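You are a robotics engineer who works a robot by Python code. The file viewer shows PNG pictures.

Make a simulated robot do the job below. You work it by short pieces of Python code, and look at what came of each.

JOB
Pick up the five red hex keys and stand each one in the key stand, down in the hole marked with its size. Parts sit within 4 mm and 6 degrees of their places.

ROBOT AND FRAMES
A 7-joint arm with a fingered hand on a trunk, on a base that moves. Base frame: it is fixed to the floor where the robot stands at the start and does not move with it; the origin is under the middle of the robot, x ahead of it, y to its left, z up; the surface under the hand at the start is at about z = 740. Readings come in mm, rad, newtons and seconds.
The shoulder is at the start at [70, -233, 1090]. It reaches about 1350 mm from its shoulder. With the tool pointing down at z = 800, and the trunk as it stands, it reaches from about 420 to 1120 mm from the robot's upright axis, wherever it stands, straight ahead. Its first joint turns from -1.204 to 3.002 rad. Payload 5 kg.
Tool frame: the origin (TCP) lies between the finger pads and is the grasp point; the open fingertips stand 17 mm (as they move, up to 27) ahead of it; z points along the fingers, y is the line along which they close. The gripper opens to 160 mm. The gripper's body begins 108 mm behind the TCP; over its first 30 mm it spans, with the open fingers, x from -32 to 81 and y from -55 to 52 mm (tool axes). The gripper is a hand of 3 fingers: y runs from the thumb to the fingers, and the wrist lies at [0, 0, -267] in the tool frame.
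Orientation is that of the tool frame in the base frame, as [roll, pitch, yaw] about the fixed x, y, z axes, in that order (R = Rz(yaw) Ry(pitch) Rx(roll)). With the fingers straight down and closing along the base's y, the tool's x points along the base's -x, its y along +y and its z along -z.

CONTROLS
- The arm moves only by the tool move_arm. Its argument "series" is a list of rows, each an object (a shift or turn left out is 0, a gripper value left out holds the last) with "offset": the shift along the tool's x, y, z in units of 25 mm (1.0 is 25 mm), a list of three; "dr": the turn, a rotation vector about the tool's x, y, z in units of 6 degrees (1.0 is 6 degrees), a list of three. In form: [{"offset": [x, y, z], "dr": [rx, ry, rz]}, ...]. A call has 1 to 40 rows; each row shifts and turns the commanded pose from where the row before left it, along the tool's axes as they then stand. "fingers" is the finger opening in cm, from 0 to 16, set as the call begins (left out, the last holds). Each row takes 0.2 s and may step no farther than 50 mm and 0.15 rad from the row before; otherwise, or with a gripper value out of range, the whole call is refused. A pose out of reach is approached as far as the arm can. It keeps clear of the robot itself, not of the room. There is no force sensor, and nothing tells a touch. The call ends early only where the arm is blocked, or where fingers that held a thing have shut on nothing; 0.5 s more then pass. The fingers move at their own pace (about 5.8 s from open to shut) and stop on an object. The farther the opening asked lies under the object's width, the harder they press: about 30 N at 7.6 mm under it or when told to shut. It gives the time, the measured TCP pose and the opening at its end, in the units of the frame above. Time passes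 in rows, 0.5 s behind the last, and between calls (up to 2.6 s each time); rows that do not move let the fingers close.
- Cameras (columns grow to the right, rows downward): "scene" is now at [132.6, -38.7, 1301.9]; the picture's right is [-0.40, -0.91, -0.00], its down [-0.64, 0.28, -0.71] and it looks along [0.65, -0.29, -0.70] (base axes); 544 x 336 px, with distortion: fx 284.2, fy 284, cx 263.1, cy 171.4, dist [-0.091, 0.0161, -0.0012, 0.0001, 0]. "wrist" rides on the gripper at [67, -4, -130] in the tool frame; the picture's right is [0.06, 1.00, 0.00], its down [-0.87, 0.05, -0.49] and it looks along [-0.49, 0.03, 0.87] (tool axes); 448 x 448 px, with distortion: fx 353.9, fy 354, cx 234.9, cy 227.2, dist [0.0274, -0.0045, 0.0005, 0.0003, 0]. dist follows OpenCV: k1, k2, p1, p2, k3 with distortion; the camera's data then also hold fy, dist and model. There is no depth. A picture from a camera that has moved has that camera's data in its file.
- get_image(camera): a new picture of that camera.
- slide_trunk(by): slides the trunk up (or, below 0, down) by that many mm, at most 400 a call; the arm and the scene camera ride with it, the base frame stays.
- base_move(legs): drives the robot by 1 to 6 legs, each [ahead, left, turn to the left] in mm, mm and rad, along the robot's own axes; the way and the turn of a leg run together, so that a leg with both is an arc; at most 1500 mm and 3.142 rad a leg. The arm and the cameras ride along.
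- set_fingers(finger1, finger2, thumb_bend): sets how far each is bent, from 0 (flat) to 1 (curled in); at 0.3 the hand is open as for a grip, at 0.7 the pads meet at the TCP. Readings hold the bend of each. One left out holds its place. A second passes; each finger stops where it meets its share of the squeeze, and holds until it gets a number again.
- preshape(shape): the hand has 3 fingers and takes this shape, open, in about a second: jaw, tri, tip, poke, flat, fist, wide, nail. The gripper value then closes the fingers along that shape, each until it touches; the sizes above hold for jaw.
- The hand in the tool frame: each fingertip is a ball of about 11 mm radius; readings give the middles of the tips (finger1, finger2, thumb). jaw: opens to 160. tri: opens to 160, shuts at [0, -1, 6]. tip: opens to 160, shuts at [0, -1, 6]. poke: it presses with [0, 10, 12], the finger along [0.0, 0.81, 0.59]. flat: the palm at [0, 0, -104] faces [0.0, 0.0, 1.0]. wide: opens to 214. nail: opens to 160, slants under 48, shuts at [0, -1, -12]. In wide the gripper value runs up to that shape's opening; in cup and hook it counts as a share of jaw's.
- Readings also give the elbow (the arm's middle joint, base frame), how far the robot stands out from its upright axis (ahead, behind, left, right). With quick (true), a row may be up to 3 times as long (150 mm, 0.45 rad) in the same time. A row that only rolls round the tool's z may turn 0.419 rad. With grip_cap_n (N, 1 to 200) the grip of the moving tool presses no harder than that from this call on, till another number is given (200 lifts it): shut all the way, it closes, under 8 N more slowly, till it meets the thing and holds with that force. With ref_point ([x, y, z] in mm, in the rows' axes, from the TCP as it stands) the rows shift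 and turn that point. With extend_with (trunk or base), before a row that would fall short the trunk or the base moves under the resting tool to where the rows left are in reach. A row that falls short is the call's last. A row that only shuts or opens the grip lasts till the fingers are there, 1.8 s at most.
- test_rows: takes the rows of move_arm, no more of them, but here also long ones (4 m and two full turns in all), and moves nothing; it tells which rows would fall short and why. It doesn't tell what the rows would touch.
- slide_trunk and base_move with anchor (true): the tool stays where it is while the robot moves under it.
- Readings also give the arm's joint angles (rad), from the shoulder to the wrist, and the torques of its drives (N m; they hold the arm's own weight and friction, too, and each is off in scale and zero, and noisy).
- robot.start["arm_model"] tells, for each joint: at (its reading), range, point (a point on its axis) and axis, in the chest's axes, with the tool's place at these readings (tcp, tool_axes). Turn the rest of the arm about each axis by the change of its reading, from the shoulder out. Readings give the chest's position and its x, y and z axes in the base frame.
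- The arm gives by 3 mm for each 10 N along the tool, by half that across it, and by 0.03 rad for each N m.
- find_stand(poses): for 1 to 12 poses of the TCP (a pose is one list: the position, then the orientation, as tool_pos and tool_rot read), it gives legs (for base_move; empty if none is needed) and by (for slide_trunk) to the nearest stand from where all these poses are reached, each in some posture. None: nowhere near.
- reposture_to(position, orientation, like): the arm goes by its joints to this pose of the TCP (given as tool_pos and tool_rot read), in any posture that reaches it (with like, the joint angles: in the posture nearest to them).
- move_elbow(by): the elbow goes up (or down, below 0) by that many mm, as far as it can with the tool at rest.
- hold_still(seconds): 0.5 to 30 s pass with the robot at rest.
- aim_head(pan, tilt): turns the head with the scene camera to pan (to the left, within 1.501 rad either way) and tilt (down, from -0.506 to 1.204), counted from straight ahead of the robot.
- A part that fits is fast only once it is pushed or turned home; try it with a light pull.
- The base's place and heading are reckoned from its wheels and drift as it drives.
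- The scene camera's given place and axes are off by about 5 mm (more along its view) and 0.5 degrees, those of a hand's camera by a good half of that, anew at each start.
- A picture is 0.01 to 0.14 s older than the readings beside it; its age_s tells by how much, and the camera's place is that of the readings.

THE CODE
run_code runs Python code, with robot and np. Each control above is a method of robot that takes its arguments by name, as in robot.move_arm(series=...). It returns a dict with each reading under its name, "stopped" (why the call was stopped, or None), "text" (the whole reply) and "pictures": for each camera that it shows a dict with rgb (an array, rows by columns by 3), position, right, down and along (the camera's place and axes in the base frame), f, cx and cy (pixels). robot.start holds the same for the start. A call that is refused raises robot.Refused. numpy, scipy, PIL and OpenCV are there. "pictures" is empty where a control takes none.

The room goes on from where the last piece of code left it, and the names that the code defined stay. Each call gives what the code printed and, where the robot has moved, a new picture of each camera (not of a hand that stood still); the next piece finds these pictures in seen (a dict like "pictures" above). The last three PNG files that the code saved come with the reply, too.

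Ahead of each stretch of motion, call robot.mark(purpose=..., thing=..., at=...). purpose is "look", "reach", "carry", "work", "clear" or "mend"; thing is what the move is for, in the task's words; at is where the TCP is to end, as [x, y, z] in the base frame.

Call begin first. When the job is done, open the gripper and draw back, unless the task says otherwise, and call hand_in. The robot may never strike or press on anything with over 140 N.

Request:
begin()

```text
The code runs in /workdir/runs/start0.
time_s: 0.0
tool_pos: [687.2, -160.7, 1088.1]
tool_rot: [3.14, -0.002, 3.141]
grip_width: 159.7
shape: jaw
bend: [0.3, 0.3, 0.3]
fingertips: [[14.9, 89.6, 6.6], [-15.3, 90.1, 6.3], [-0.4, -92.6, 5.1]]
joint angles: [2.403, 0.559, -1.983, 1.85, -1.461, 0.675, 1.182]
joint torques: [32.35, -11.09, 16.98, -12.45, -0.31, 0.19, 0.23]
elbow: [413.8, -502.7, 1446.8]
trunk travel left (down, up): [-480.0, 460.0]
robot x, y, heading: [-2.1, -3.7, -0.001]
stands out: [752.0, 280.0, 280.0, 598.0]
chest position: [4.4, -2.8, 1090.4]
chest axes: [[1.0, 0.0, -0.004], [0.0, 1.0, 0.0035], [0.004, -0.0035, 1.0]]
head pan, tilt: [-0.415, 0.77]
at 0 s; pictures: scene, wrist
```

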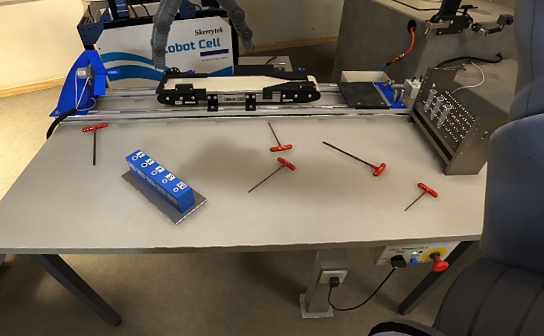

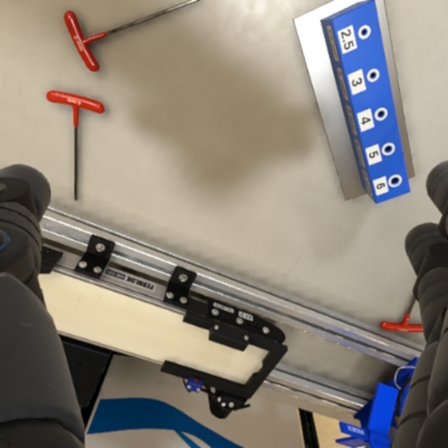

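```python
import cv2, json
from PIL import Image
s=robot.start
for k,v in s.items():
    if k not in('pictures','text'): print(k,v)
for c,p in s['pictures'].items():
    print(c,{k:v for k,v in p.items() if k!='rgb'})
def up(p,name,box=None,f=3):
    im=Image.fromarray(p['rgb'] if isinstance(p,dict) else p)
    if box: im=im.crop(box)
    im=im.resize((im.width*f,im.height*f),Image.BICUBIC); im.save(name)
up(s['pictures']['scene'],'a.png',f=3)
up(s['pictures']['wrist'],'b.png',f=3)
```

```text
stopped None
time_s 0.0
tool_pos [687.2, -160.7, 1088.1]
tool_rot [3.14, -0.002, 3.141]
grip_width 159.7
shape jaw
bend [0.3, 0.3, 0.3]
fingertips [[14.9, 89.6, 6.6], [-15.3, 90.1, 6.3], [-0.4, -92.6, 5.1]]
joint angles [2.403, 0.559, -1.983, 1.85, -1.461, 0.675, 1.182]
joint torques [32.35, -11.09, 16.98, -12.45, -0.31, 0.19, 0.23]
elbow [413.8, -502.7, 1446.8]
trunk travel left (down, up) [-480.0, 460.0]
robot x, y, heading [-2.1, -3.7, -0.001]
stands out [752.0, 280.0, 280.0, 598.0]
chest position [4.4, -2.8, 1090.4]
chest axes [[1.0, 0.0, -0.004], [0.0, 1.0, 0.0035], [0.004, -0.0035, 1.0]]
head pan, tilt [-0.415, 0.77]
arm_model {'at': [2.40402, 0.55798, -1.98269, 1.84953, -1.46119, 0.67562, 1.18106], 'range': [[-1.15192, 2.96706], [-0.40143, 2.56563], [-2.56563, 2.56563], [0.03491, 2.51327], [-1.46608, 1.46608], [-2.00713, 2.00713], [-3.00197, 3.00197]], 'point': [[65.6, -141.5, 1.3], [65.6, -229.4, 1.6], [161.3, -318.3, 108.1], [408.1, -496.3, 359.9], [622.6, -128.7, 346.5], [677.6, -151.5, 273.5], [678.0, -151.8, 218.5]], 'axis': [[0.0, -1.0, 0.0035], [0.7428, -0.0023, -0.6696], [0.568, -0.5273, 0.6319], [-0.5386, 0.3424, 0.7698], [0.7173, -0.2931, 0.6322], [0.3804, 0.9248, -0.0029], [0.007, -0.006, -1.0]], 'slides': [False, False, False, False, False, False, False], 'tcp':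 [679.5, -153.1, 6.8], 'tool_axes': [[-1.0, 0.0004, -0.007], [0.0004, 1.0, -0.006], [0.007, -0.006, -1.0]]}
scene {'position': array([ 132.6,  -38.7, 1301.9]), 'right': array([-0.4043, -0.9146, -0.0015]), 'down': array([-0.6394,  0.2839, -0.7146]), 'along': array([ 0.654 , -0.2879, -0.6996]), 'f': 284.2, 'cx': 263.1, 'cy': 171.4, 'fy': 284.0, 'dist': array([-0.091 ,  0.0161, -0.0012,  0.0001,  0.    ]), 'model': 'radial', 'age_s': 0.03}
wrist {'position': array([ 621.9, -165.1, 1219.3]), 'right': array([-0.0607,  0.9982,  0.0018]), 'down': array([0.8693, 0.0519, 0.4916]), 'along': array([ 0.4905,  0.0314, -0.8709]), 'f': 353.9, 'cx': 234.9, 'cy': 227.2, 'fy': 354.0, 'dist': array([ 0.0274, -0.0045,  0.0005,  0.0003,  0.    ]), 'model': 'radial', 'age_s': 0.031}
at 0 s; pictures: a.png, b.png
```

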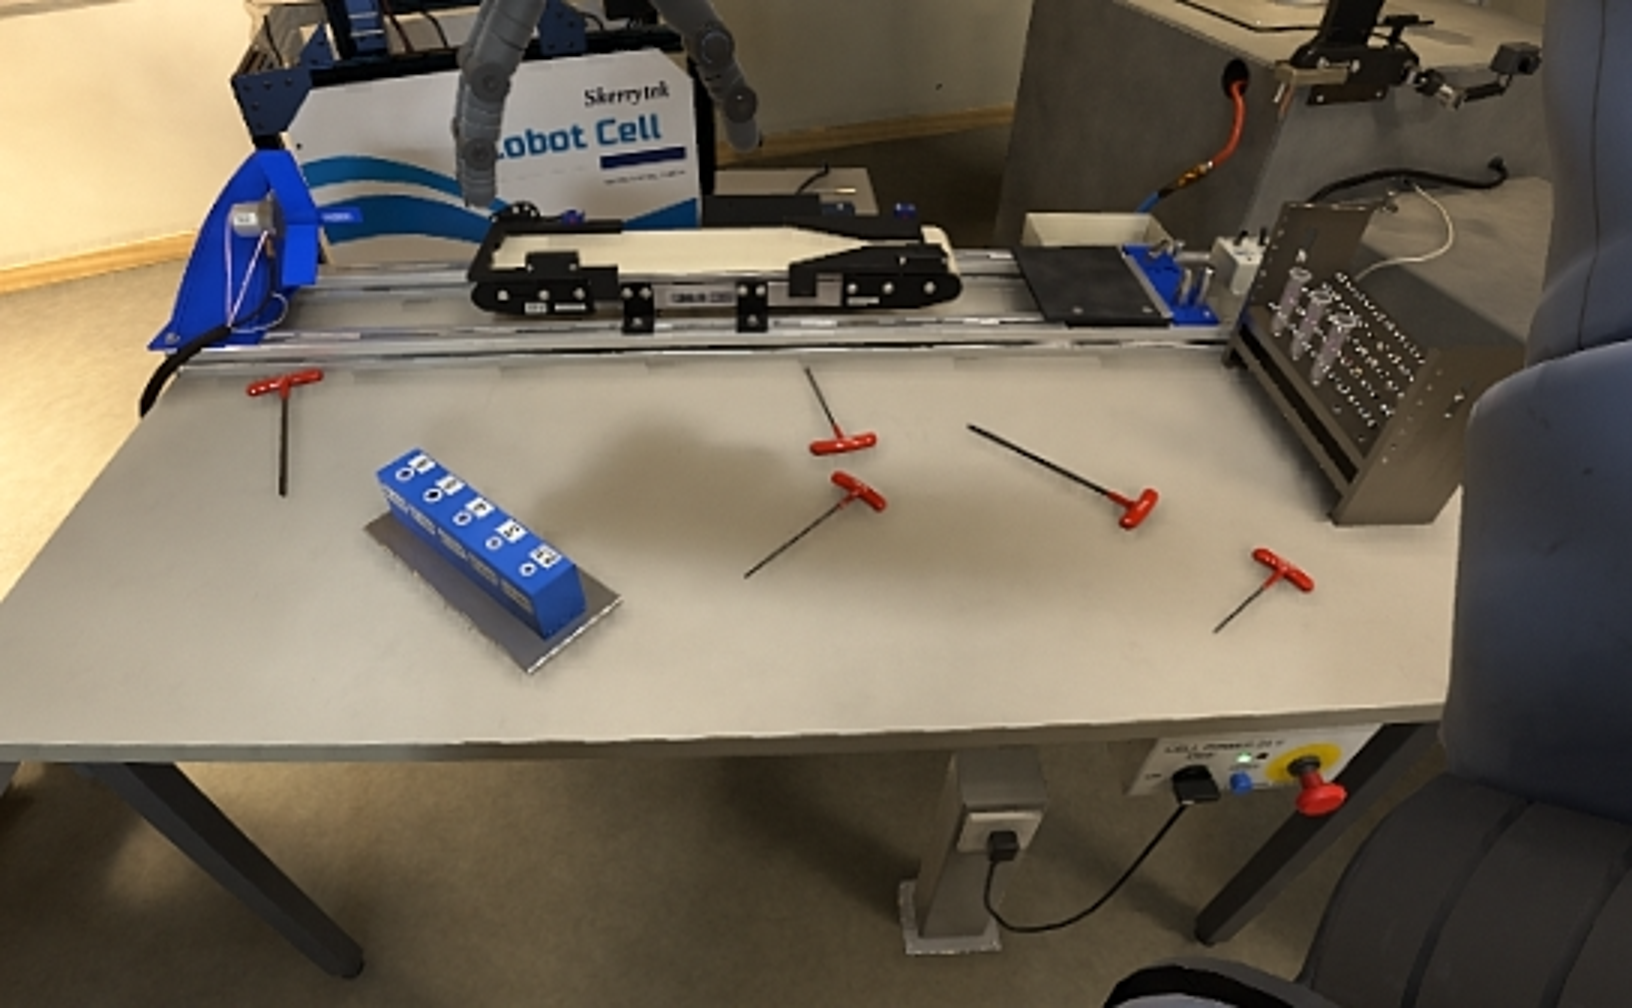

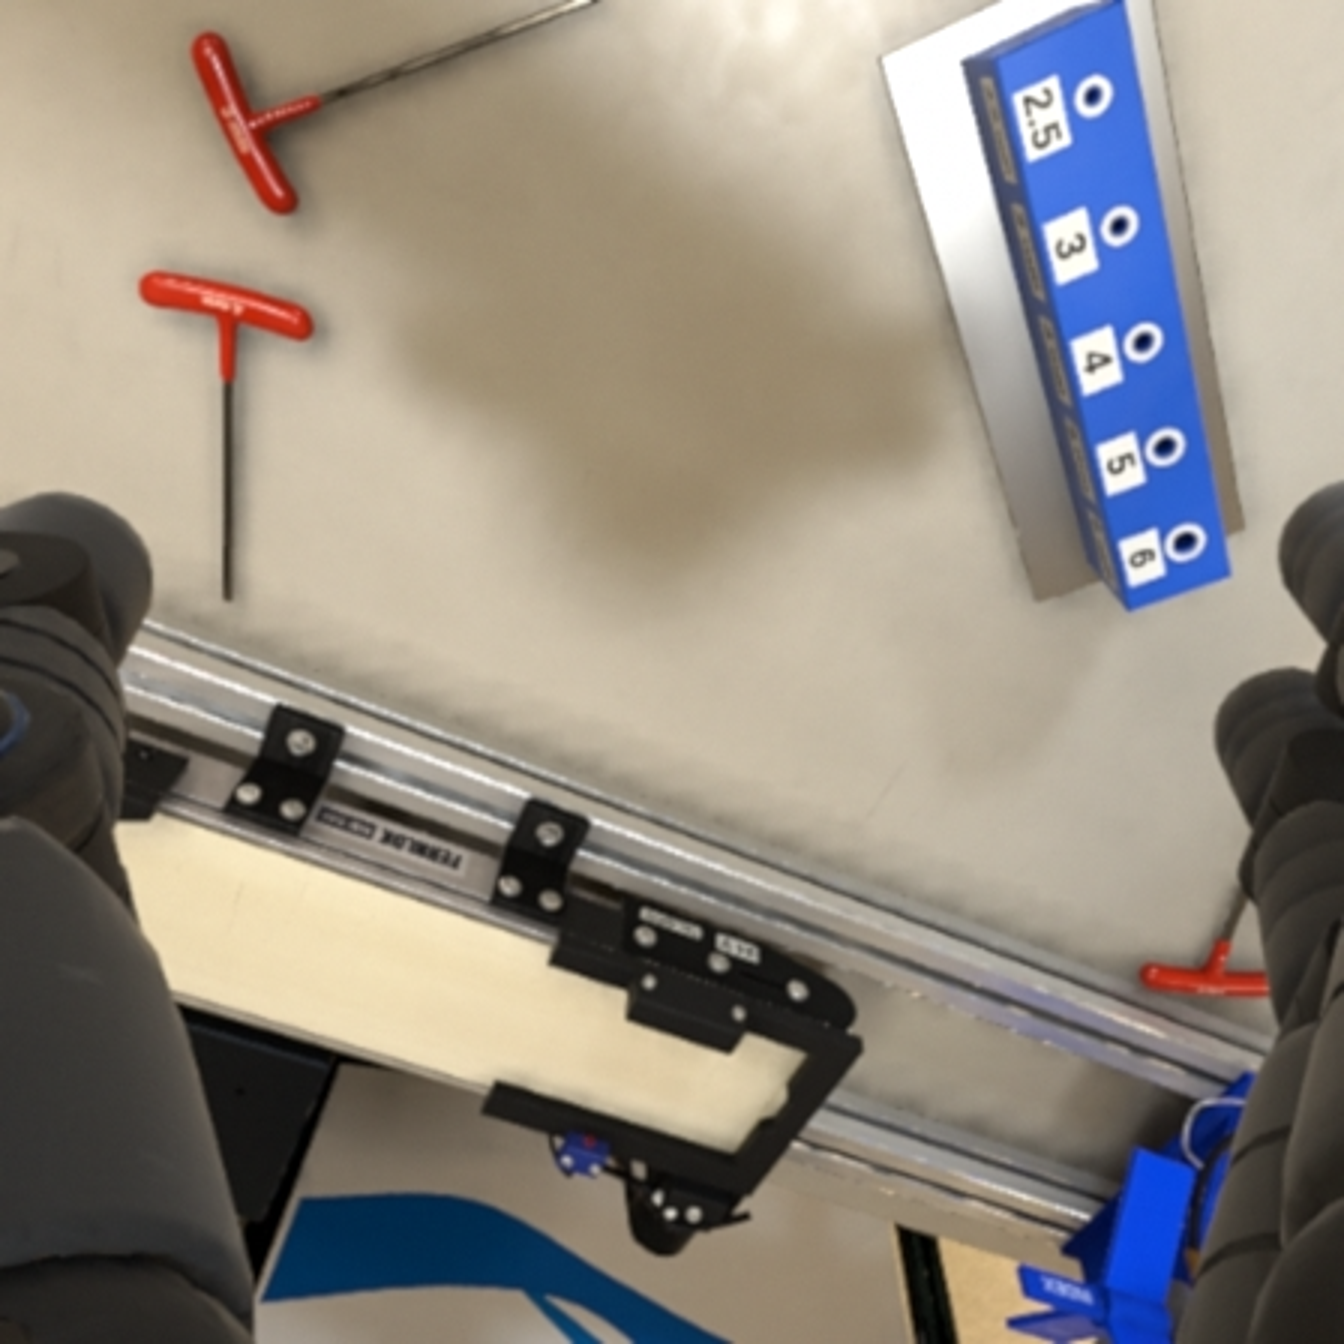

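```python
from scipy.spatial.transform import Rotation as Rot
from scipy.optimize import least_squares
np.set_printoptions(precision=2,suppress=True,linewidth=150)
def Kof(p): return np.array([[p['f'],0,p['cx']],[0,p.get('fy',p['f']),p['cy']],[0,0,1.]])
def Rof(p):
    R=np.array([p['right'],p['down'],p['along']]).T
    u,_,vt=np.linalg.svd(R); return u@vt
def ray(p,uv):
    n=cv2.undistortPointsIter(np.array([[uv]],float),Kof(p),np.array(p['dist'],float),None,None,(3,50,1e-9))[0,0]
    d=Rof(p)@np.array([n[0],n[1],1.]); return np.array(p['position'],float),d/np.linalg.norm(d)
def onz(p,uv,z):
    o,d=ray(p,uv); return o+d*(z-o[2])/d[2]
def proj(p,X):
    X=np.atleast_2d(np.array(X,float)); Xc=(X-np.array(p['position']))@Rof(p)
    uv,_=cv2.projectPoints(Xc,np.zeros(3),np.zeros(3),Kof(p),np.array(p['dist'],float)); return uv[:,0].squeeze()
def tri(obs):
    A=np.zeros((3,3));b=np.zeros(3);rs=[]
    for p,uv in obs:
        o,d=ray(p,uv);M=np.eye(3)-np.outer(d,d);A+=M;b+=M@o;rs.append((o,M))
    X=np.linalg.solve(A,b); return X,[round(float(np.linalg.norm(M@(X-o))),2) for o,M in rs]
S0=s['pictures']['scene'];W0=s['pictures']['wrist']
def b3(u,v,f=3,box=(0,0)): return ((u+.5)/f-.5+box[0],(v+.5)/f-.5+box[1])
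for n,a,b in [('2.5',(528,568),(1093,95)),('3',(493,543),(1119,226)),('4',(462,518),(1143,342)),('5',(432,495),(1165,446)),('6',(404,473),(1185,542)),('k4tip',(807,368),(228,600)),('k4h',(843,443),(227,297)),('k3h',(860,490),(238,125)),('plate',(622,598),(881,58))]:
    print(n,*tri([(S0,b3(*a)),(W0,b3(*b))]))
for n,h,t,e1,e2 in [('A',(285,381),(283,494),(248,390),(323,373)),('B',(843,443),(807,368),(810,450),(876,438)),('C',(860,490),(745,577),(834,475),(885,508)),('D',(1140,508),(968,427),(1155,490),(1122,527)),('E',(1284,568),(1215,632),(1254,552),(1312,589))]:
    H=onz(S0,b3(*h),748);T=onz(S0,b3(*t),742);E1=onz(S0,b3(*e1),748);E2=onz(S0,b3(*e2),748)
    print(n,H,T,np.linalg.norm(T-H),np.degrees(np.arctan2(*(T-H)[1::-1])),np.linalg.norm(E1-E2))
up(S0,'a.png',(60,110,230,235),8);up(S0,'b.png',(235,110,450,220),7);up(W0,'c.png',(30,0,150,130),10)
```

```text
2.5 [619.95 -32.   810.13] [2.67, 2.67]
3 [659.56 -11.68 808.7 ] [3.34, 3.34]
4 [698.49   7.4  809.32] [3.45, 3.45]
5 [737.35  27.05 809.42] [3.95, 3.95]
6 [776.89  46.7  809.38] [4.31, 4.31]
k4tip [ 851.79 -377.62  754.91] [1.51, 1.51]
k4h [ 711.45 -352.84  760.78] [1.84, 1.84]
k3h [ 649.14 -340.5   754.43] [2.13, 2.13]
plate [611.81 -96.86 752.38] [1.97, 1.97]
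A [1089.12  177.14  748.  ] [888.4  181.17 742.  ] 200.84978443249756 178.8493358011213 84.22534591426825
B [ 724.74 -358.14  748.  ] [ 868.34 -383.87  742.  ] 146.01682753646182 -10.15440592531486 70.5808358895126
C [ 654.89 -341.65  748.  ] [ 601.35 -201.64  742.  ] 150.01301730026597 110.92472264032679 65.53566473961473
D [ 524.31 -574.23  748.  ] [ 701.59 -494.16  742.  ] 194.61470187561565 24.304559894207287 69.23728043764862
E [ 408.08 -644.2   748.  ] [ 382.46 -538.43  742.  ] 108.99711751119766 103.617259961159 57.79974945326513
at 0 s; pictures: a.png, b.png, c.png
```

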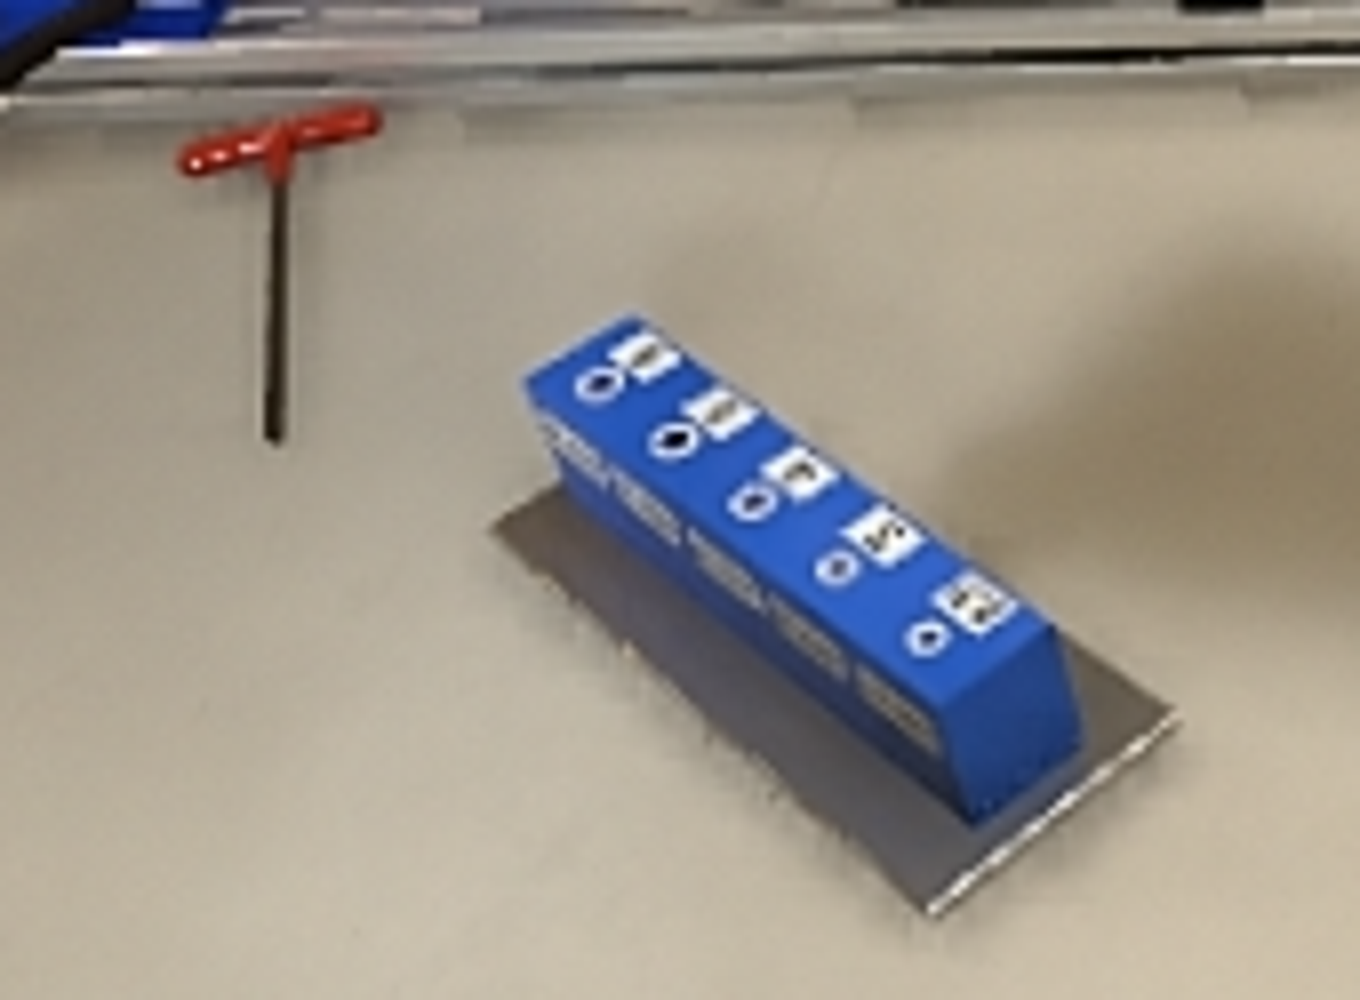

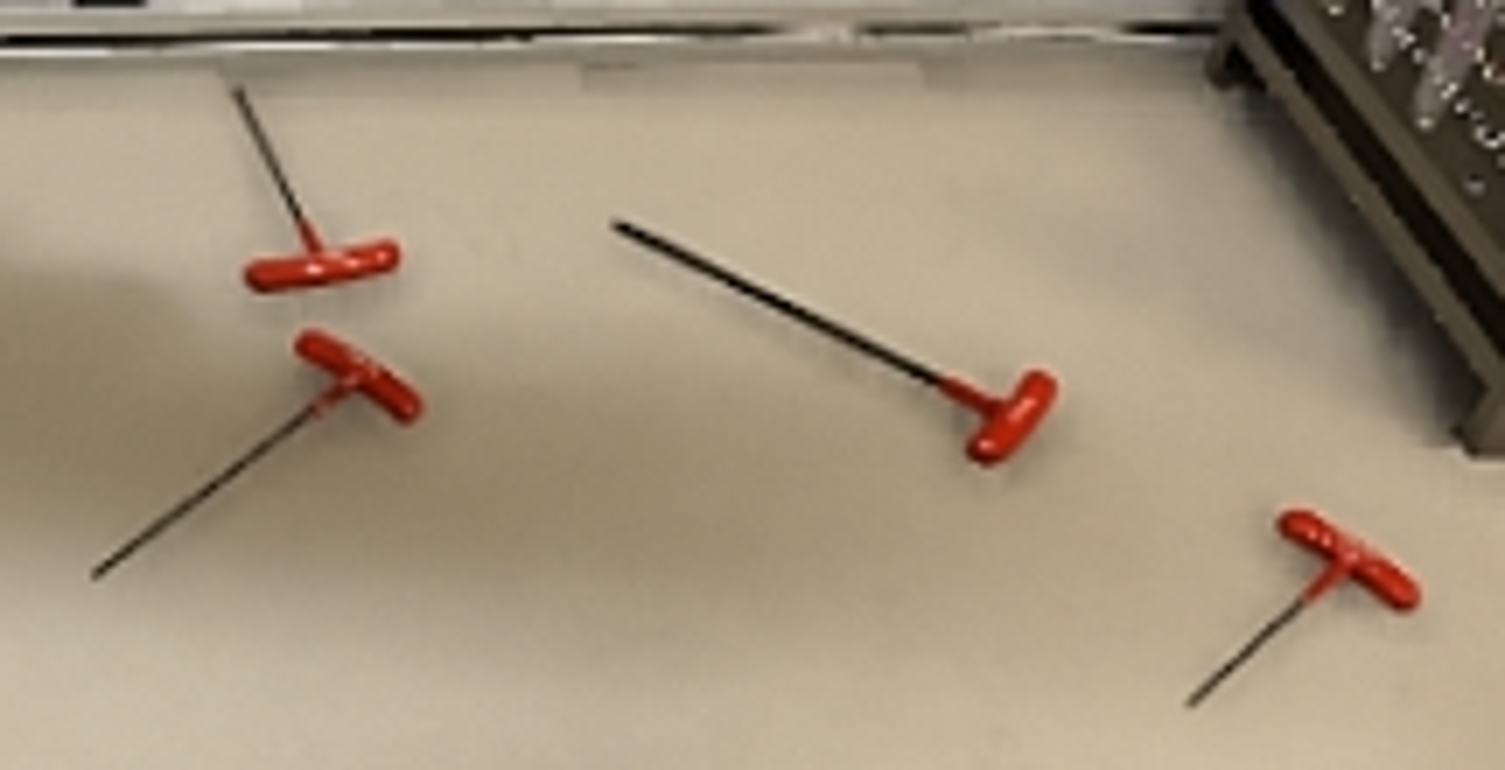

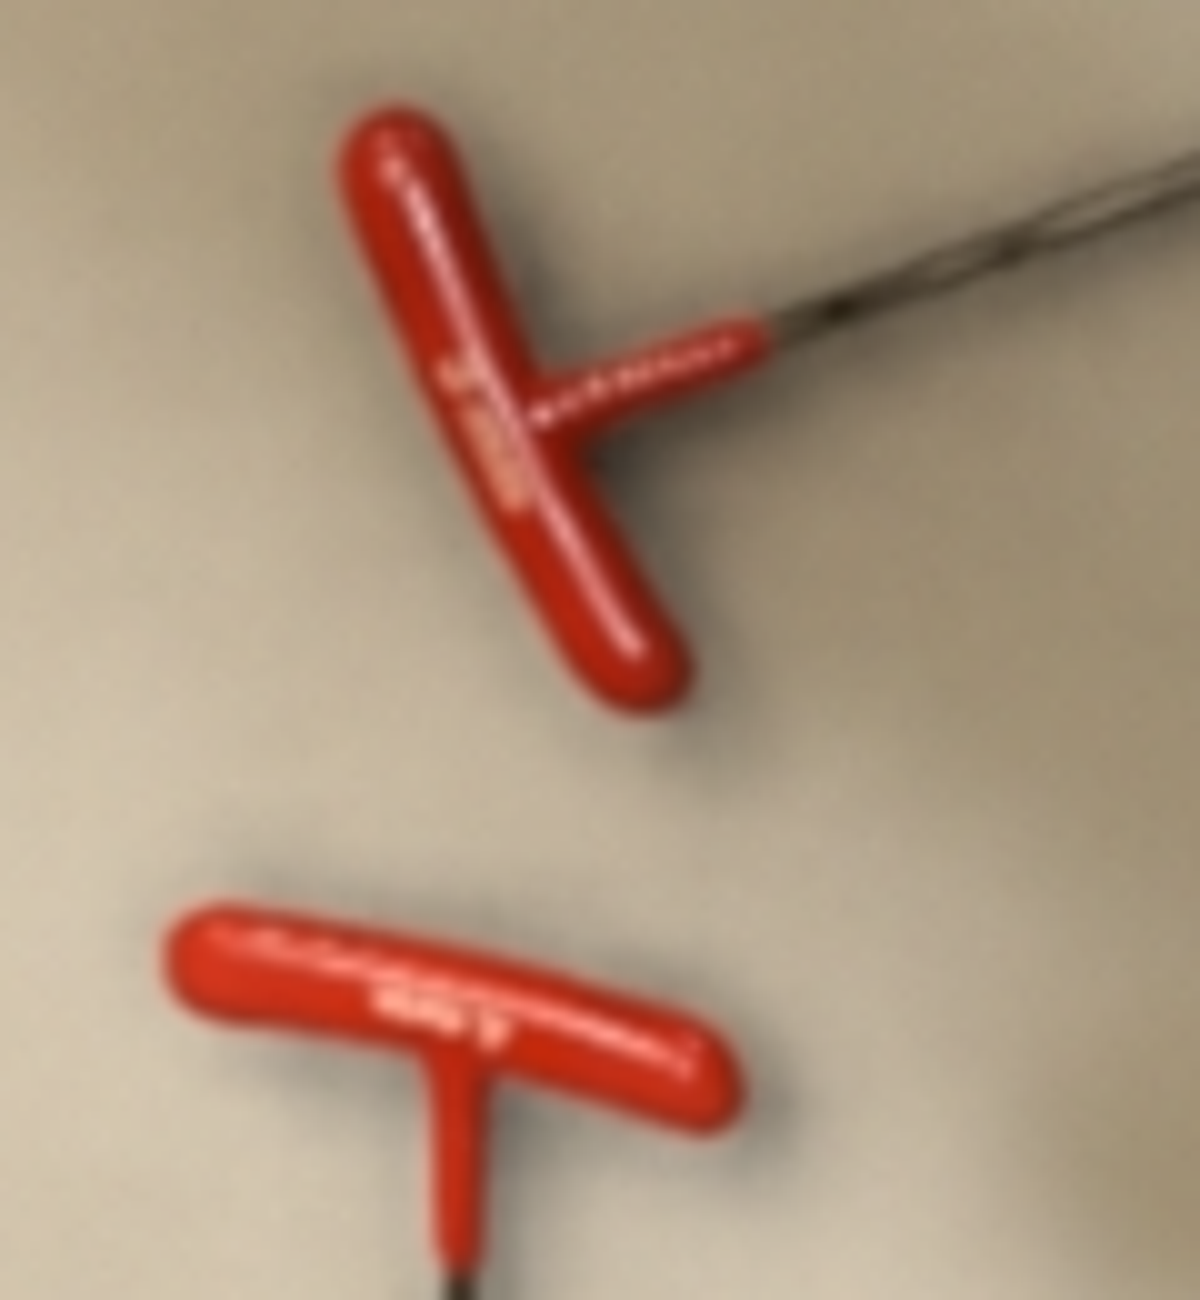

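```python
for n,uv,z in [('edgeL',(0,745),742),('edgeM',(720,738),742),('edgeR',(1445,705),742),('left1',(0,603),742),('left2',(170,385),742),('railL',(200,368),742),('railM',(800,355),742),('railR',(1220,348),742),('rack1',(1225,365),742),('rack2',(1335,523),742),('rack3',(1432,523),742),('blue1',(150,348),765),('blue2',(280,335),765)]:
    print(n,onz(S0,b3(*uv),z))
def Rz_y(z,y):
    z=np.array(z,float);z/=np.linalg.norm(z);y=np.array(y,float);y-=z*(y@z);y/=np.linalg.norm(y);return np.array([np.cross(y,z),y,z]).T
def az(a): a=np.radians(a);return np.array([np.cos(a),np.sin(a),0])
def Rpick(a): return Rz_y([0,0,-1],az(a))
def Rins(a): return Rz_y(az(a),[0,0,-1])
def rpy(R): return Rot.from_matrix(R).as_euler('xyz')
def Rm(r): return Rot.from_euler('xyz',r).as_matrix()
def pose(p,R): return [float(x) for x in list(p)+list(rpy(R))]
picks={'A':([1080,177,757],179),'B':([722,-357,757],-10),'C':([654,-341,757],111),'D':([524,-574,757],24),'E':([408,-644,757],104)}
for k,(p,a) in picks.items():
    print(k,robot.find_stand(poses=[pose(p,Rpick(a))])['text'])
for a in (27,50):
  for p in ([777,47,1020],[777,47,950],[620,-32,930],[620,-32,860]):
    print(a,p,robot.find_stand(poses=[pose(p,Rins(a))])['text'])
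print(robot.find_stand(poses=[pose(p,Rpick(a)) for p,a in picks.values()]+[pose(p,Rins(50)) for p in ([777,47,1020],[777,47,950],[620,-32,930],[620,-32,860])]))
up(W0,'c.png',(330,10,430,200),7)
```

```text
edgeL [670.63 404.43 742.  ]
edgeM [ 459.95 -125.17  742.  ]
edgeR [ 243.79 -659.93  742.  ]
left1 [842.75 437.51 742.  ]
left2 [1154.24  312.84  742.  ]
railL [1177.07  280.17  742.  ]
railM [ 895.7  -387.45  742.  ]
railR [ 709.29 -861.62  742.  ]
rack1 [ 679.29 -840.17  742.  ]
rack2 [ 432.73 -744.08  742.  ]
rack3 [ 390.93 -837.17  742.  ]
blue1 [1211.56  331.02  765.  ]
blue2 [1167.32  177.03  765.  ]
A legs: [[225.0, 75.0, 0.0]]
by: 0.0
B legs: []
by: 0.0
C legs: []
by: 0.0
D legs: []
by: 0.0
E legs: []
by: 0.0
27 [777, 47, 1020] legs: []
by: 0.0
27 [777, 47, 950] legs: []
by: 0.0
27 [620, -32, 930] legs: []
by: 100.0
27 [620, -32, 860] legs: []
by: 100.0
50 [777, 47, 1020] legs: []
by: 0.0
50 [777, 47, 950] legs: []
by: 0.0
50 [620, -32, 930] legs: []
by: 0.0
50 [620, -32, 860] legs: []
by: 0.0
{'stopped': None, 'text': 'legs: [[150.0, 300.0, 0.0]]\nby: 0.0', 'legs': [[150.0, 300.0, 0.0]], 'by': 0.0, 'pictures': {}}
at 0 s; pictures: scene, wrist, c.png
```

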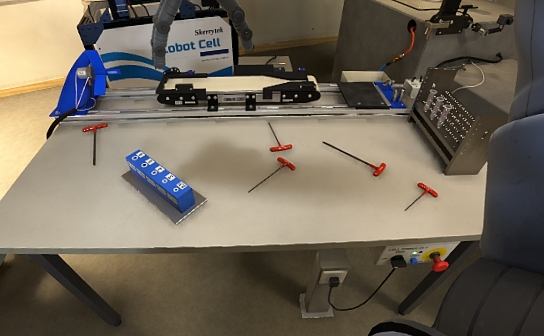

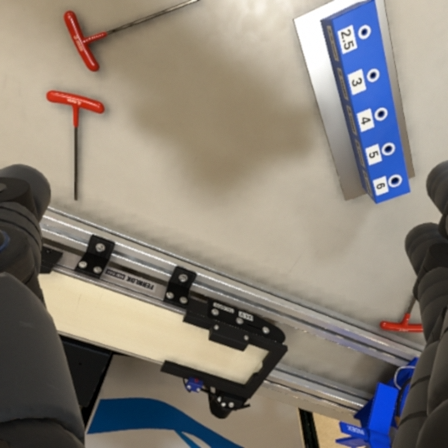

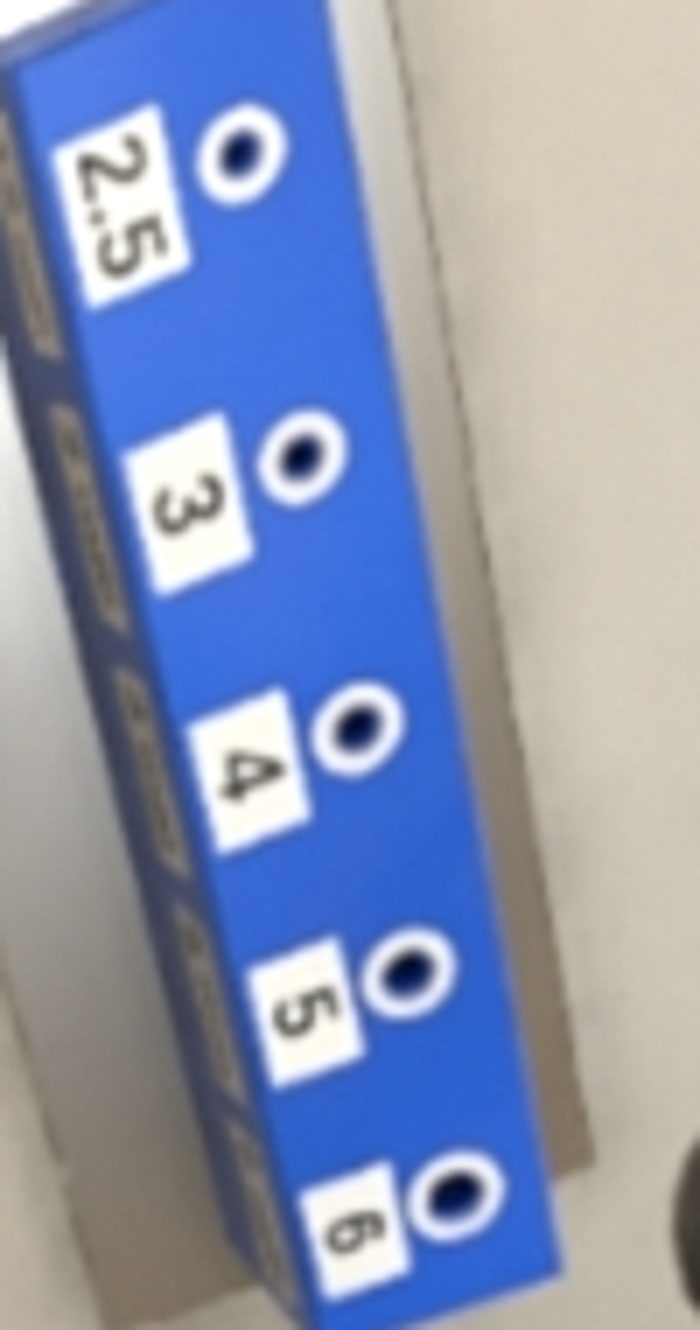

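```python
AM=s['arm_model'];q0=np.array(AM['at']);QR=np.array(AM['range']);PT=np.array(AM['point']);AX=np.array(AM['axis']);AX/=np.linalg.norm(AX,axis=1)[:,None]
def rod(v): return cv2.Rodrigues(np.array(v,float))[0]
def lg(R): return Rot.from_matrix(R).as_rotvec()
def fk(q,chest=(np.array([4.4,-2.8,1090.4]),np.eye(3))):
    t,R=chest;pts=[]
    for i in range(7):
        pts.append(t+R@PT[i]);Ri=rod(AX[i]*(q[i]-q0[i]));t=t+R@(PT[i]-Ri@PT[i]);R=R@Ri
    return t+R@np.array(AM['tcp']),R@np.array(AM['tool_axes']).T,np.array(pts)
def ik(p,R,qi,chest,w=0.5,wm=1.):
    mid=QR.mean(1);hw=(QR[:,1]-QR[:,0])/2
    def f(q):
        a,B,_=fk(q,chest);return np.r_[a-p,300*lg(B@R.T),w*(q-qi),wm*((q-mid)/hw)**3]
    r=least_squares(f,np.clip(qi,QR[:,0]+1e-3,QR[:,1]-1e-3),bounds=(QR[:,0],QR[:,1]),max_nfev=100);return r.x,np.linalg.norm(r.fun[:6])
def ch(x,y,h,z=1090): return (np.array([x+6*np.cos(h),y+6*np.sin(h),z]),rod([0,0,h]))
for c in [(150,300,0,1090),(100,250,0,1090),(90,220,0,1090),(100,250,0,1200)]:
    print('---',c)
    L=[(k,p,Rpick(a)) for k,(p,a) in picks.items()]+[(f'i{a}',p,Rins(a)) for a in (50,65) for p in ([777,47,1020],[777,47,950],[620,-32,930],[620,-32,860])]
    for k,p,R in L:
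        q,e=ik(np.array(p,float),R,q0,ch(*c));print(k,p,q,round(e,1),fk(q,ch(*c))[2][3].round())
print(robot.test_rows(series=[{'offset':[-4,4,4],'dr':[0,0,-15]}]))
```

```text
--- (150, 300, 0, 1090)
A [1080, 177, 757] [ 1.92  0.29 -2.24  1.31 -1.1   0.47 -0.54] 0.0 [ 742.  -60. 1261.]
B [722, -357, 757] [ 2.44  1.41 -2.51  1.88 -1.47  0.1   2.16] 0.0 [ 315. -480. 1158.]
C [654, -341, 757] [ 2.48  1.46 -2.57  1.99 -1.47  0.06  0.12] 43.2 [ 296. -485. 1139.]
D [524, -574, 757] [ 0.77  1.92 -1.04  1.76 -1.29  0.2   1.09] 0.0 [ 122. -468. 1223.]
E [408, -644, 757] [ 0.8   2.07 -1.25  1.7  -1.16  0.29 -0.49] 0.0 [  59. -439. 1266.]
i50 [777, 47, 1020] [ 1.67  1.65 -1.88  2.42  0.11  0.11 -1.73] 0.0 [ 214. -492. 1081.]
i50 [777, 47, 950] [ 1.5   1.61 -1.91  2.39  0.25  0.13 -1.86] 0.0 [ 233. -492. 1080.]
i50 [620, -32, 930] [ 1.75  2.09 -2.13  2.5  -0.01  0.44 -1.98] 0.0 [ -22. -433. 1029.]
i50 [620, -32, 860] [ 1.46  1.94 -2.18  2.43  0.27  0.46 -2.12] 0.0 [  46. -464. 1091.]
i65 [777, 47, 1020] [ 1.66  1.6  -1.84  2.28  0.08  0.46 -1.7 ] 0.0 [ 243. -492. 1085.]
i65 [777, 47, 950] [ 1.52  1.57 -1.87  2.25  0.17  0.47 -1.81] 0.0 [ 259. -491. 1081.]
i65 [620, -32, 930] [ 1.69  1.97 -2.05  2.37 -0.04  0.71 -1.95] 0.0 [  38. -460. 1053.]
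i65 [620, -32, 860] [ 1.46  1.87 -2.07  2.32  0.14  0.72 -2.07] 0.0 [  88. -476. 1089.]
--- (100, 250, 0, 1090)
A [1080, 177, 757] [ 1.88  0.14 -2.28  1.09 -1.1   0.58 -0.58] 0.0 [ 712.  -30. 1243.]
B [722, -357, 757] [ 2.12  1.32 -2.2   1.86 -1.45  0.11  2.25] 0.0 [ 328. -515. 1165.]
C [654, -341, 757] [ 2.38  1.4  -2.43  2.03 -1.47  0.09  0.21] 0.0 [ 273. -529. 1159.]
D [524, -574, 757] [ 0.73  1.84 -0.92  1.81 -1.36  0.16  1.2 ] 0.0 [ 107. -528. 1199.]
E [408, -644, 757] [ 0.8   2.02 -1.17  1.78 -1.21  0.24 -0.37] 0.0 [  27. -499. 1253.]
i50 [777, 47, 1020] [ 1.59  1.48 -1.8   2.38  0.15 -0.01 -1.72] 0.0 [ 257. -536. 1087.]
i50 [777, 47, 950] [ 1.44  1.45 -1.83  2.34  0.27  0.02 -1.84] 0.0 [ 272. -533. 1071.]
i50 [620, -32, 930] [ 1.58  1.86 -2.08  2.51  0.2   0.26 -1.98] 0.0 [  45. -528. 1073.]
i50 [620, -32, 860] [ 1.32  1.75 -2.07  2.44  0.4   0.3  -2.1 ] 0.0 [ 104. -538. 1092.]
i65 [777, 47, 1020] [ 1.61  1.45 -1.79  2.23  0.11  0.36 -1.68] 0.0 [ 276. -533. 1089.]
i65 [777, 47, 950] [ 1.48  1.42 -1.82  2.2   0.19  0.37 -1.79] 0.0 [ 289. -530. 1074.]
i65 [620, -32, 930] [ 1.58  1.79 -2.    2.38  0.1   0.56 -1.92] 0.0 [  84. -535. 1077.]
i65 [620, -32, 860] [ 1.38  1.71 -2.    2.32  0.24  0.58 -2.03] 0.0 [ 126. -540. 1086.]
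--- (90, 220, 0, 1090)
A [1080, 177, 757] [ 1.87  0.08 -2.3   1.02 -1.1   0.62 -0.58] 0.0 [ 705.  -26. 1236.]
B [722, -357, 757] [ 2.12  1.27 -2.21  1.89 -1.42  0.12  2.32] 0.0 [ 339. -537. 1177.]
C [654, -341, 757] [ 2.22  1.37 -2.27  2.05 -1.47  0.08  0.28] 0.0 [ 287. -554. 1159.]
D [524, -574, 757] [ 0.74  1.82 -0.9   1.86 -1.38  0.14  1.27] 0.0 [ 103. -560. 1191.]
E [408, -644, 757] [ 0.81  2.02 -1.15  1.85 -1.22  0.22 -0.31] 0.0 [  16. -530. 1251.]
i50 [777, 47, 1020] [ 1.56  1.42 -1.78  2.38  0.16 -0.08 -1.72] 0.0 [ 284. -559. 1086.]
i50 [777, 47, 950] [ 1.42  1.39 -1.8   2.35  0.28 -0.05 -1.85] 0.0 [ 296. -555. 1065.]
i50 [620, -32, 930] [ 1.9   1.83 -2.34  2.51  0.13  0.2  -1.99] 5.6 [  57. -559. 1030.]
i50 [620, -32, 860] [ 1.26  1.67 -2.03  2.46  0.43  0.22 -2.12] 0.0 [ 133. -572. 1085.]
i65 [777, 47, 1020] [ 1.59  1.39 -1.77  2.24  0.11  0.3  -1.68] 0.0 [ 297. -556. 1089.]
i65 [777, 47, 950] [ 1.46  1.37 -1.8   2.21  0.19  0.31 -1.79] 0.0 [ 309. -552. 1070.]
i65 [620, -32, 930] [ 1.53  1.73 -1.97  2.4   0.14  0.49 -1.92] 0.0 [ 109. -570. 1081.]
i65 [620, -32, 860] [ 1.34  1.65 -1.98  2.34  0.26  0.51 -2.04] 0.0 [ 148. -572. 1081.]
--- (100, 250, 0, 1200)
A [1080, 177, 757] [ 1.73  0.14 -2.24  1.03 -1.07  0.47 -0.6 ] 0.0 [ 728.  -30. 1272.]
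B [722, -357, 757] [ 1.82  1.32 -2.07  1.82 -1.31  0.    2.23] 0.0 [ 342. -515. 1229.]
C [654, -341, 757] [ 1.8   1.43 -2.03  1.98 -1.35 -0.06  0.17] 0.0 [ 285. -531. 1213.]
D [524, -574, 757] [ 1.29  1.75 -1.54  1.76 -1.32  0.01  1.16] 0.0 [ 112. -539. 1221.]
E [408, -644, 757] [ 1.09  1.92 -1.5   1.74 -1.17  0.1  -0.4 ] 0.0 [  33. -519. 1279.]
i50 [777, 47, 1020] [ 1.36  1.43 -1.84  2.32  0.33  0.04 -1.91] 0.0 [ 283. -530. 1170.]
i50 [777, 47, 950] [ 1.22  1.37 -1.85  2.25  0.43  0.08 -2.  ] 0.0 [ 304. -524. 1144.]
i50 [620, -32, 930] [ 1.18  1.68 -2.05  2.39  0.49  0.32 -2.16] 0.0 [ 139. -541. 1198.]
i50 [620, -32, 860] [ 0.99  1.57 -2.01  2.3   0.62  0.35 -2.22] 0.0 [ 193. -541. 1171.]
i65 [777, 47, 1020] [ 1.41  1.4  -1.83  2.18  0.23  0.39 -1.84] 0.0 [ 298. -527. 1174.]
i65 [777, 47, 950] [ 1.29  1.36 -1.85  2.12  0.3   0.41 -1.93] 0.0 [ 318. -521. 1151.]
i65 [620, -32, 930] [ 1.27  1.66 -2.    2.27  0.31  0.59 -2.08] 0.0 [ 153. -542. 1193.]
i65 [620, -32, 860] [ 1.1   1.56 -1.98  2.19  0.42  0.62 -2.15] 0.0 [ 200. -541. 1172.]
{'stopped': None, 'text': 'every row is in reach\nfingertips at the last pose, as now bent (base frame): [[697.0, -75.0, 984.0], [697.0, -45.0, 984.0], [879.0, -60.0, 986.0]]', 'every row is in reach': '', 'fingertips at the last pose, as now bent (base frame)': [[697.0, -75.0, 984.0], [697.0, -45.0, 984.0], [879.0, -60.0, 986.0]], 'pictures': {}}
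at 0 s; pictures: scene, wrist
```

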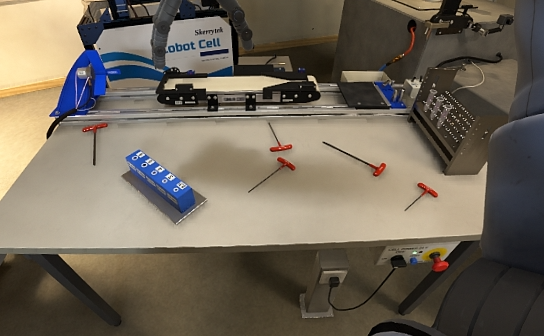

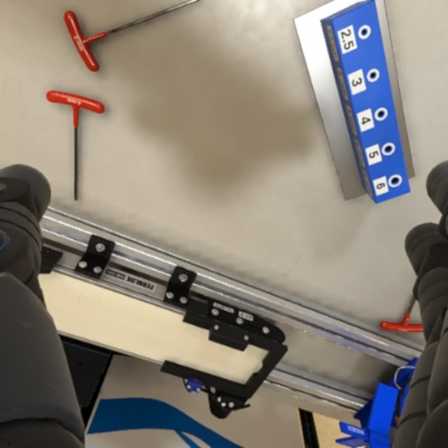

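```python
from scipy.ndimage import map_coordinates
def rect(p,c,a,z,w=(-40,240),h=(-60,60),res=0.25):
    u=np.arange(w[0],w[1],res);v=np.arange(h[1],h[0],-res);U,V=np.meshgrid(u,v)
    X=np.array([c[0],c[1],z])+U[...,None]*az(a)+V[...,None]*az(a+90)
    uv=proj(p,X.reshape(-1,3)).reshape(U.shape+(2,)).astype(np.float32)
    return cv2.remap(p['rgb'],uv[...,0],uv[...,1],cv2.INTER_CUBIC)
KK={'A':([1089,177],178.8),'B':([724.7,-358],-10.1),'C':([655,-341.6],110.9),'D':([524.3,-574.2],24.3),'E':([408,-644],103.6)}
ims=[rect(S0,c,a,746,res=.4) for c,a in KK.values()]
Image.fromarray(np.vstack(ims)).save('a.png')
for (k,(c,a)),im in zip(KK.items(),ims):
    g=im.astype(float).mean(2)[:,230:340].mean(1);bg=np.r_[g[115:125],g[175:185]].mean()
    wd=((bg-g[125:175])/(bg-25)).sum()*.4
    d=np.array([*c,746])+75*az(a)-S0['position'];d-=az(a)*(d@az(a));d/=np.linalg.norm(d)
    print(k,wd*abs(d[2]))
robot.mark(purpose='look',thing='floor beside the robot, before stepping left',at=s['tool_pos'])
r=robot.aim_head(pan=1.0,tilt=1.1);print(r['text'])
```

```text
A 5.557079238659843
B 3.643407757156666
C 2.772790493522592
D 5.2315974850966604
E 3.0715752663620326
time_s: 1.9
tool_pos: [687.2, -160.8, 1088.3]
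tool_rot: [3.14, -0.002, 3.141]
grip_width: 159.7
shape: jaw
bend: [0.3, 0.3, 0.3]
fingertips: [[14.9, 89.6, 6.6], [-15.3, 90.1, 6.3], [-0.4, -92.6, 5.1]]
joint angles: [2.403, 0.559, -1.983, 1.848, -1.463, 0.677, 1.18]
joint torques: [32.52, -11.23, 17.27, -12.79, -0.29, 0.22, 0.27]
elbow: [414.1, -502.8, 1447.8]
trunk travel left (down, up): [-480.0, 460.0]
robot x, y, heading: [-2.1, -3.7, -0.001]
stands out: [752.0, 280.0, 280.0, 598.0]
chest position: [4.4, -2.7, 1090.4]
chest axes: [[1.0, 0.0, -0.004], [0.0, 1.0, 0.0034], [0.004, -0.0034, 1.0]]
head pan, tilt: [1.0, 1.1]
at 2 s; pictures: scene, wrist, a.png
```

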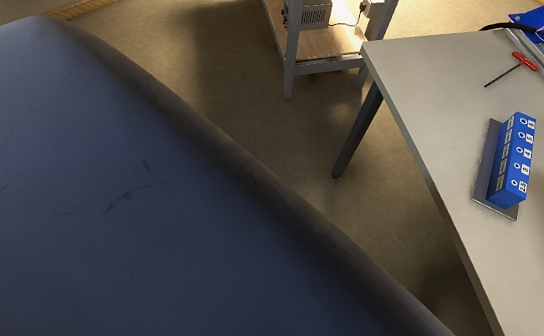

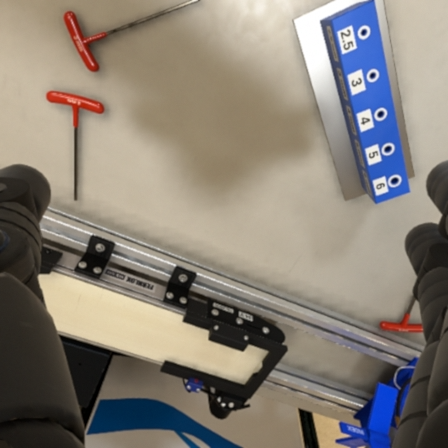

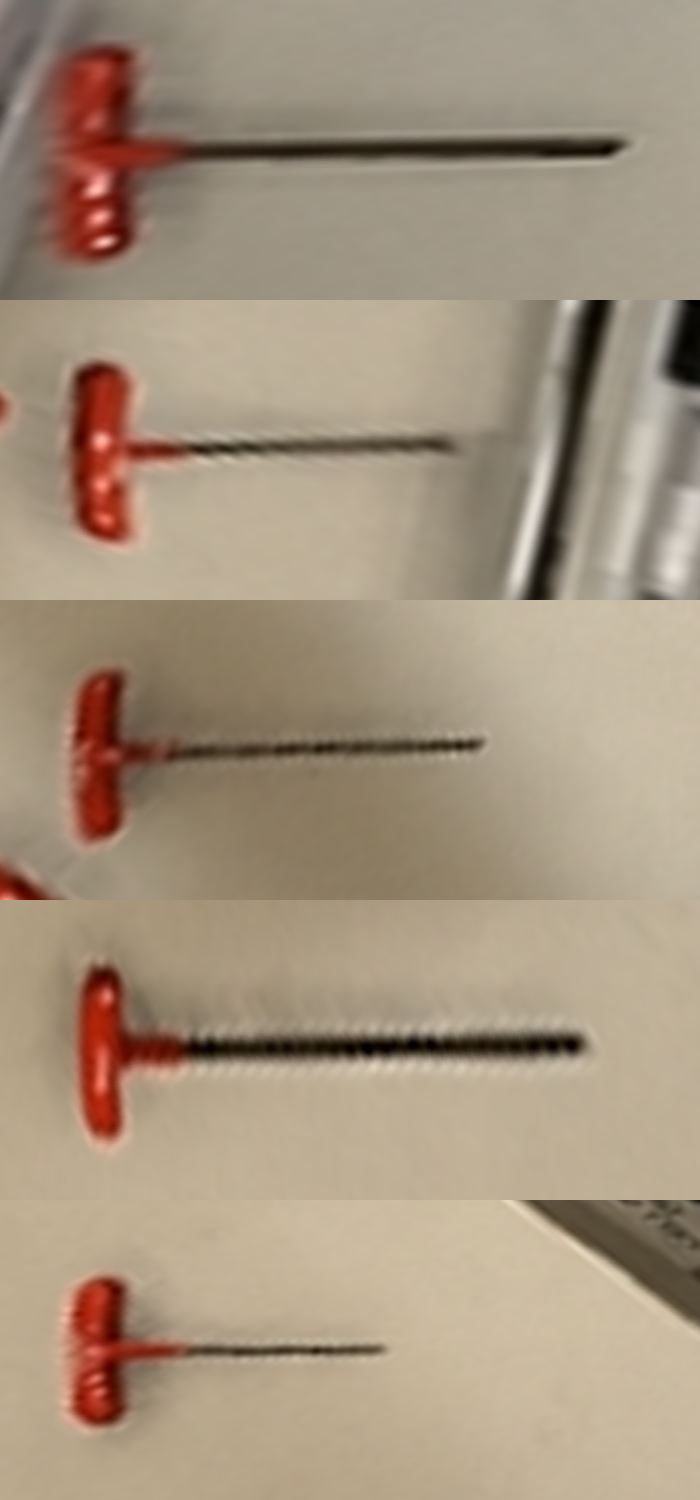

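```python
S1=seen['scene']
print(onz(S1,(287,97),0),onz(S1,(336,178),0),onz(S1,(358,87),0))
LOG=[]
def snap(r,tag):
    global cur
    cur=r
    w=robot.get_image(camera='wrist');sc=robot.get_image(camera='scene')
    e=dict(tag=tag,r={k:v for k,v in r.items() if k!='pictures'},W=w['pictures']['wrist'],S=sc['pictures']['scene'],p=np.array(r['tool_pos']),R=Rm(r['tool_rot']))
    LOG.append(e)
    print(len(LOG)-1,tag,'stopped',r['stopped'],'t',r['time_s'],'pos',r['tool_pos'],'rot',r['tool_rot'],'w',r['grip_width'],'\n tips',r['fingertips'],r['bend'],'\n q',r['joint angles'],'tau',r['joint torques'],'\n elbow',r['elbow'],'chest',r['chest position'])
    return e
robot.mark(purpose='reach',thing='6 mm red hex key',at=[797,100,1088])
robot.aim_head(pan=-0.45,tilt=0.68)
r=robot.base_move(legs=[[110,260,0]])
e=snap(r,'based');print(r['text'])
print(robot.get_image(camera='wrist')['text'])
```

```text
[820.46 940.65   0.  ] [724.37 374.19   0.  ] [1231.47  775.38    0.  ]
0 based stopped None t 6.2 pos [796.6, 95.5, 1089.1] rot [-3.14, -0.002, 3.134] w 159.8 
 tips [[15.1, 90.6, 6.4], [-15.0, 90.4, 6.0], [-0.4, -92.6, 5.1]] [0.3, 0.3, 0.3] 
 q [2.403, 0.557, -1.983, 1.848, -1.463, 0.677, 1.18] tau [33.55, -9.66, 16.96, -12.34, -0.5, 0.15, 0.14] 
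 elbow [517.7, -244.5, 1444.7] chest [112.9, 257.0, 1089.3]
time_s: 6.2
tool_pos: [796.6, 95.5, 1089.1]
tool_rot: [-3.14, -0.002, 3.134]
grip_width: 159.8
shape: jaw
bend: [0.3, 0.3, 0.3]
fingertips: [[15.1, 90.6, 6.4], [-15.0, 90.4, 6.0], [-0.4, -92.6, 5.1]]
joint angles: [2.403, 0.557, -1.983, 1.848, -1.463, 0.677, 1.18]
joint torques: [33.55, -9.66, 16.96, -12.34, -0.5, 0.15, 0.14]
elbow: [517.7, -244.5, 1444.7]
trunk travel left (down, up): [-480.0, 460.0]
robot x, y, heading: [104.9, 260.8, -0.006]
stands out: [752.0, 280.0, 280.0, 597.0]
chest position: [112.9, 257.0, 1089.3]
chest axes: [[1.0, -0.0064, -0.0042], [0.0064, 1.0, 0.003], [0.0042, -0.003, 1.0]]
head pan, tilt: [-0.452, 0.681]
taken
at 6 s; pictures: scene, wrist
```

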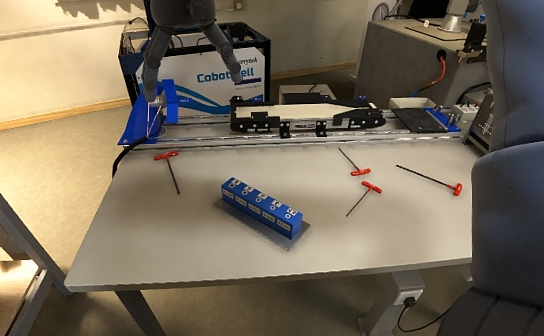

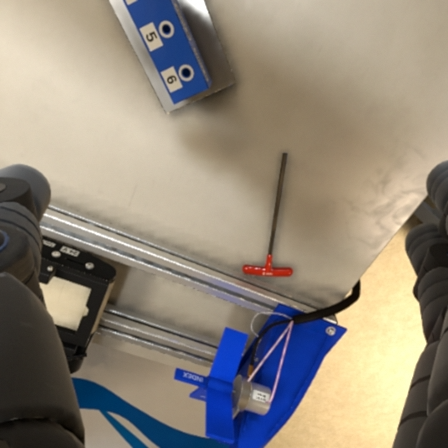

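```python
up(e['W'],'a.png',(170,130,380,448),5);up(e['S'],'b.png',(100,60,330,260),6)
print({k:v for k,v in e['W'].items() if k!='rgb'});print({k:v for k,v in e['S'].items() if k!='rgb'})
for W,p,R in [(W0,np.array(s['tool_pos']),Rm(s['tool_rot'])),(e['W'],e['p'],e['R'])]:
    print(R.T@(W['position']-p),np.degrees(lg(R.T@Rof(W))))
```

```text
{'position': array([ 730.1,   92. , 1219.9]), 'right': array([-0.06,  1.  ,  0.  ]), 'down': array([0.87, 0.05, 0.49]), 'along': array([ 0.49,  0.03, -0.87]), 'f': 353.9, 'cx': 234.9, 'cy': 227.2, 'fy': 354.0, 'dist': array([ 0.03, -0.  ,  0.  ,  0.  ,  0.  ]), 'model': 'radial', 'age_s': 0.019}
{'position': array([ 243.1,  217. , 1309.6]), 'right': array([-0.44, -0.9 , -0.  ]), 'down': array([-0.57,  0.28, -0.77]), 'along': array([ 0.69, -0.34, -0.63]), 'f': 284.2, 'cx': 263.1, 'cy': 171.4, 'fy': 284.0, 'dist': array([-0.09,  0.02, -0.  ,  0.  ,  0.  ]), 'model': 'radial', 'age_s': 0.017}
[  65.56   -4.23 -131.08] [-23.68 -22.26  84.41]
[  66.73   -4.21 -130.66] [-23.63 -21.99  84.39]
at 6 s; pictures: a.png, b.png
```

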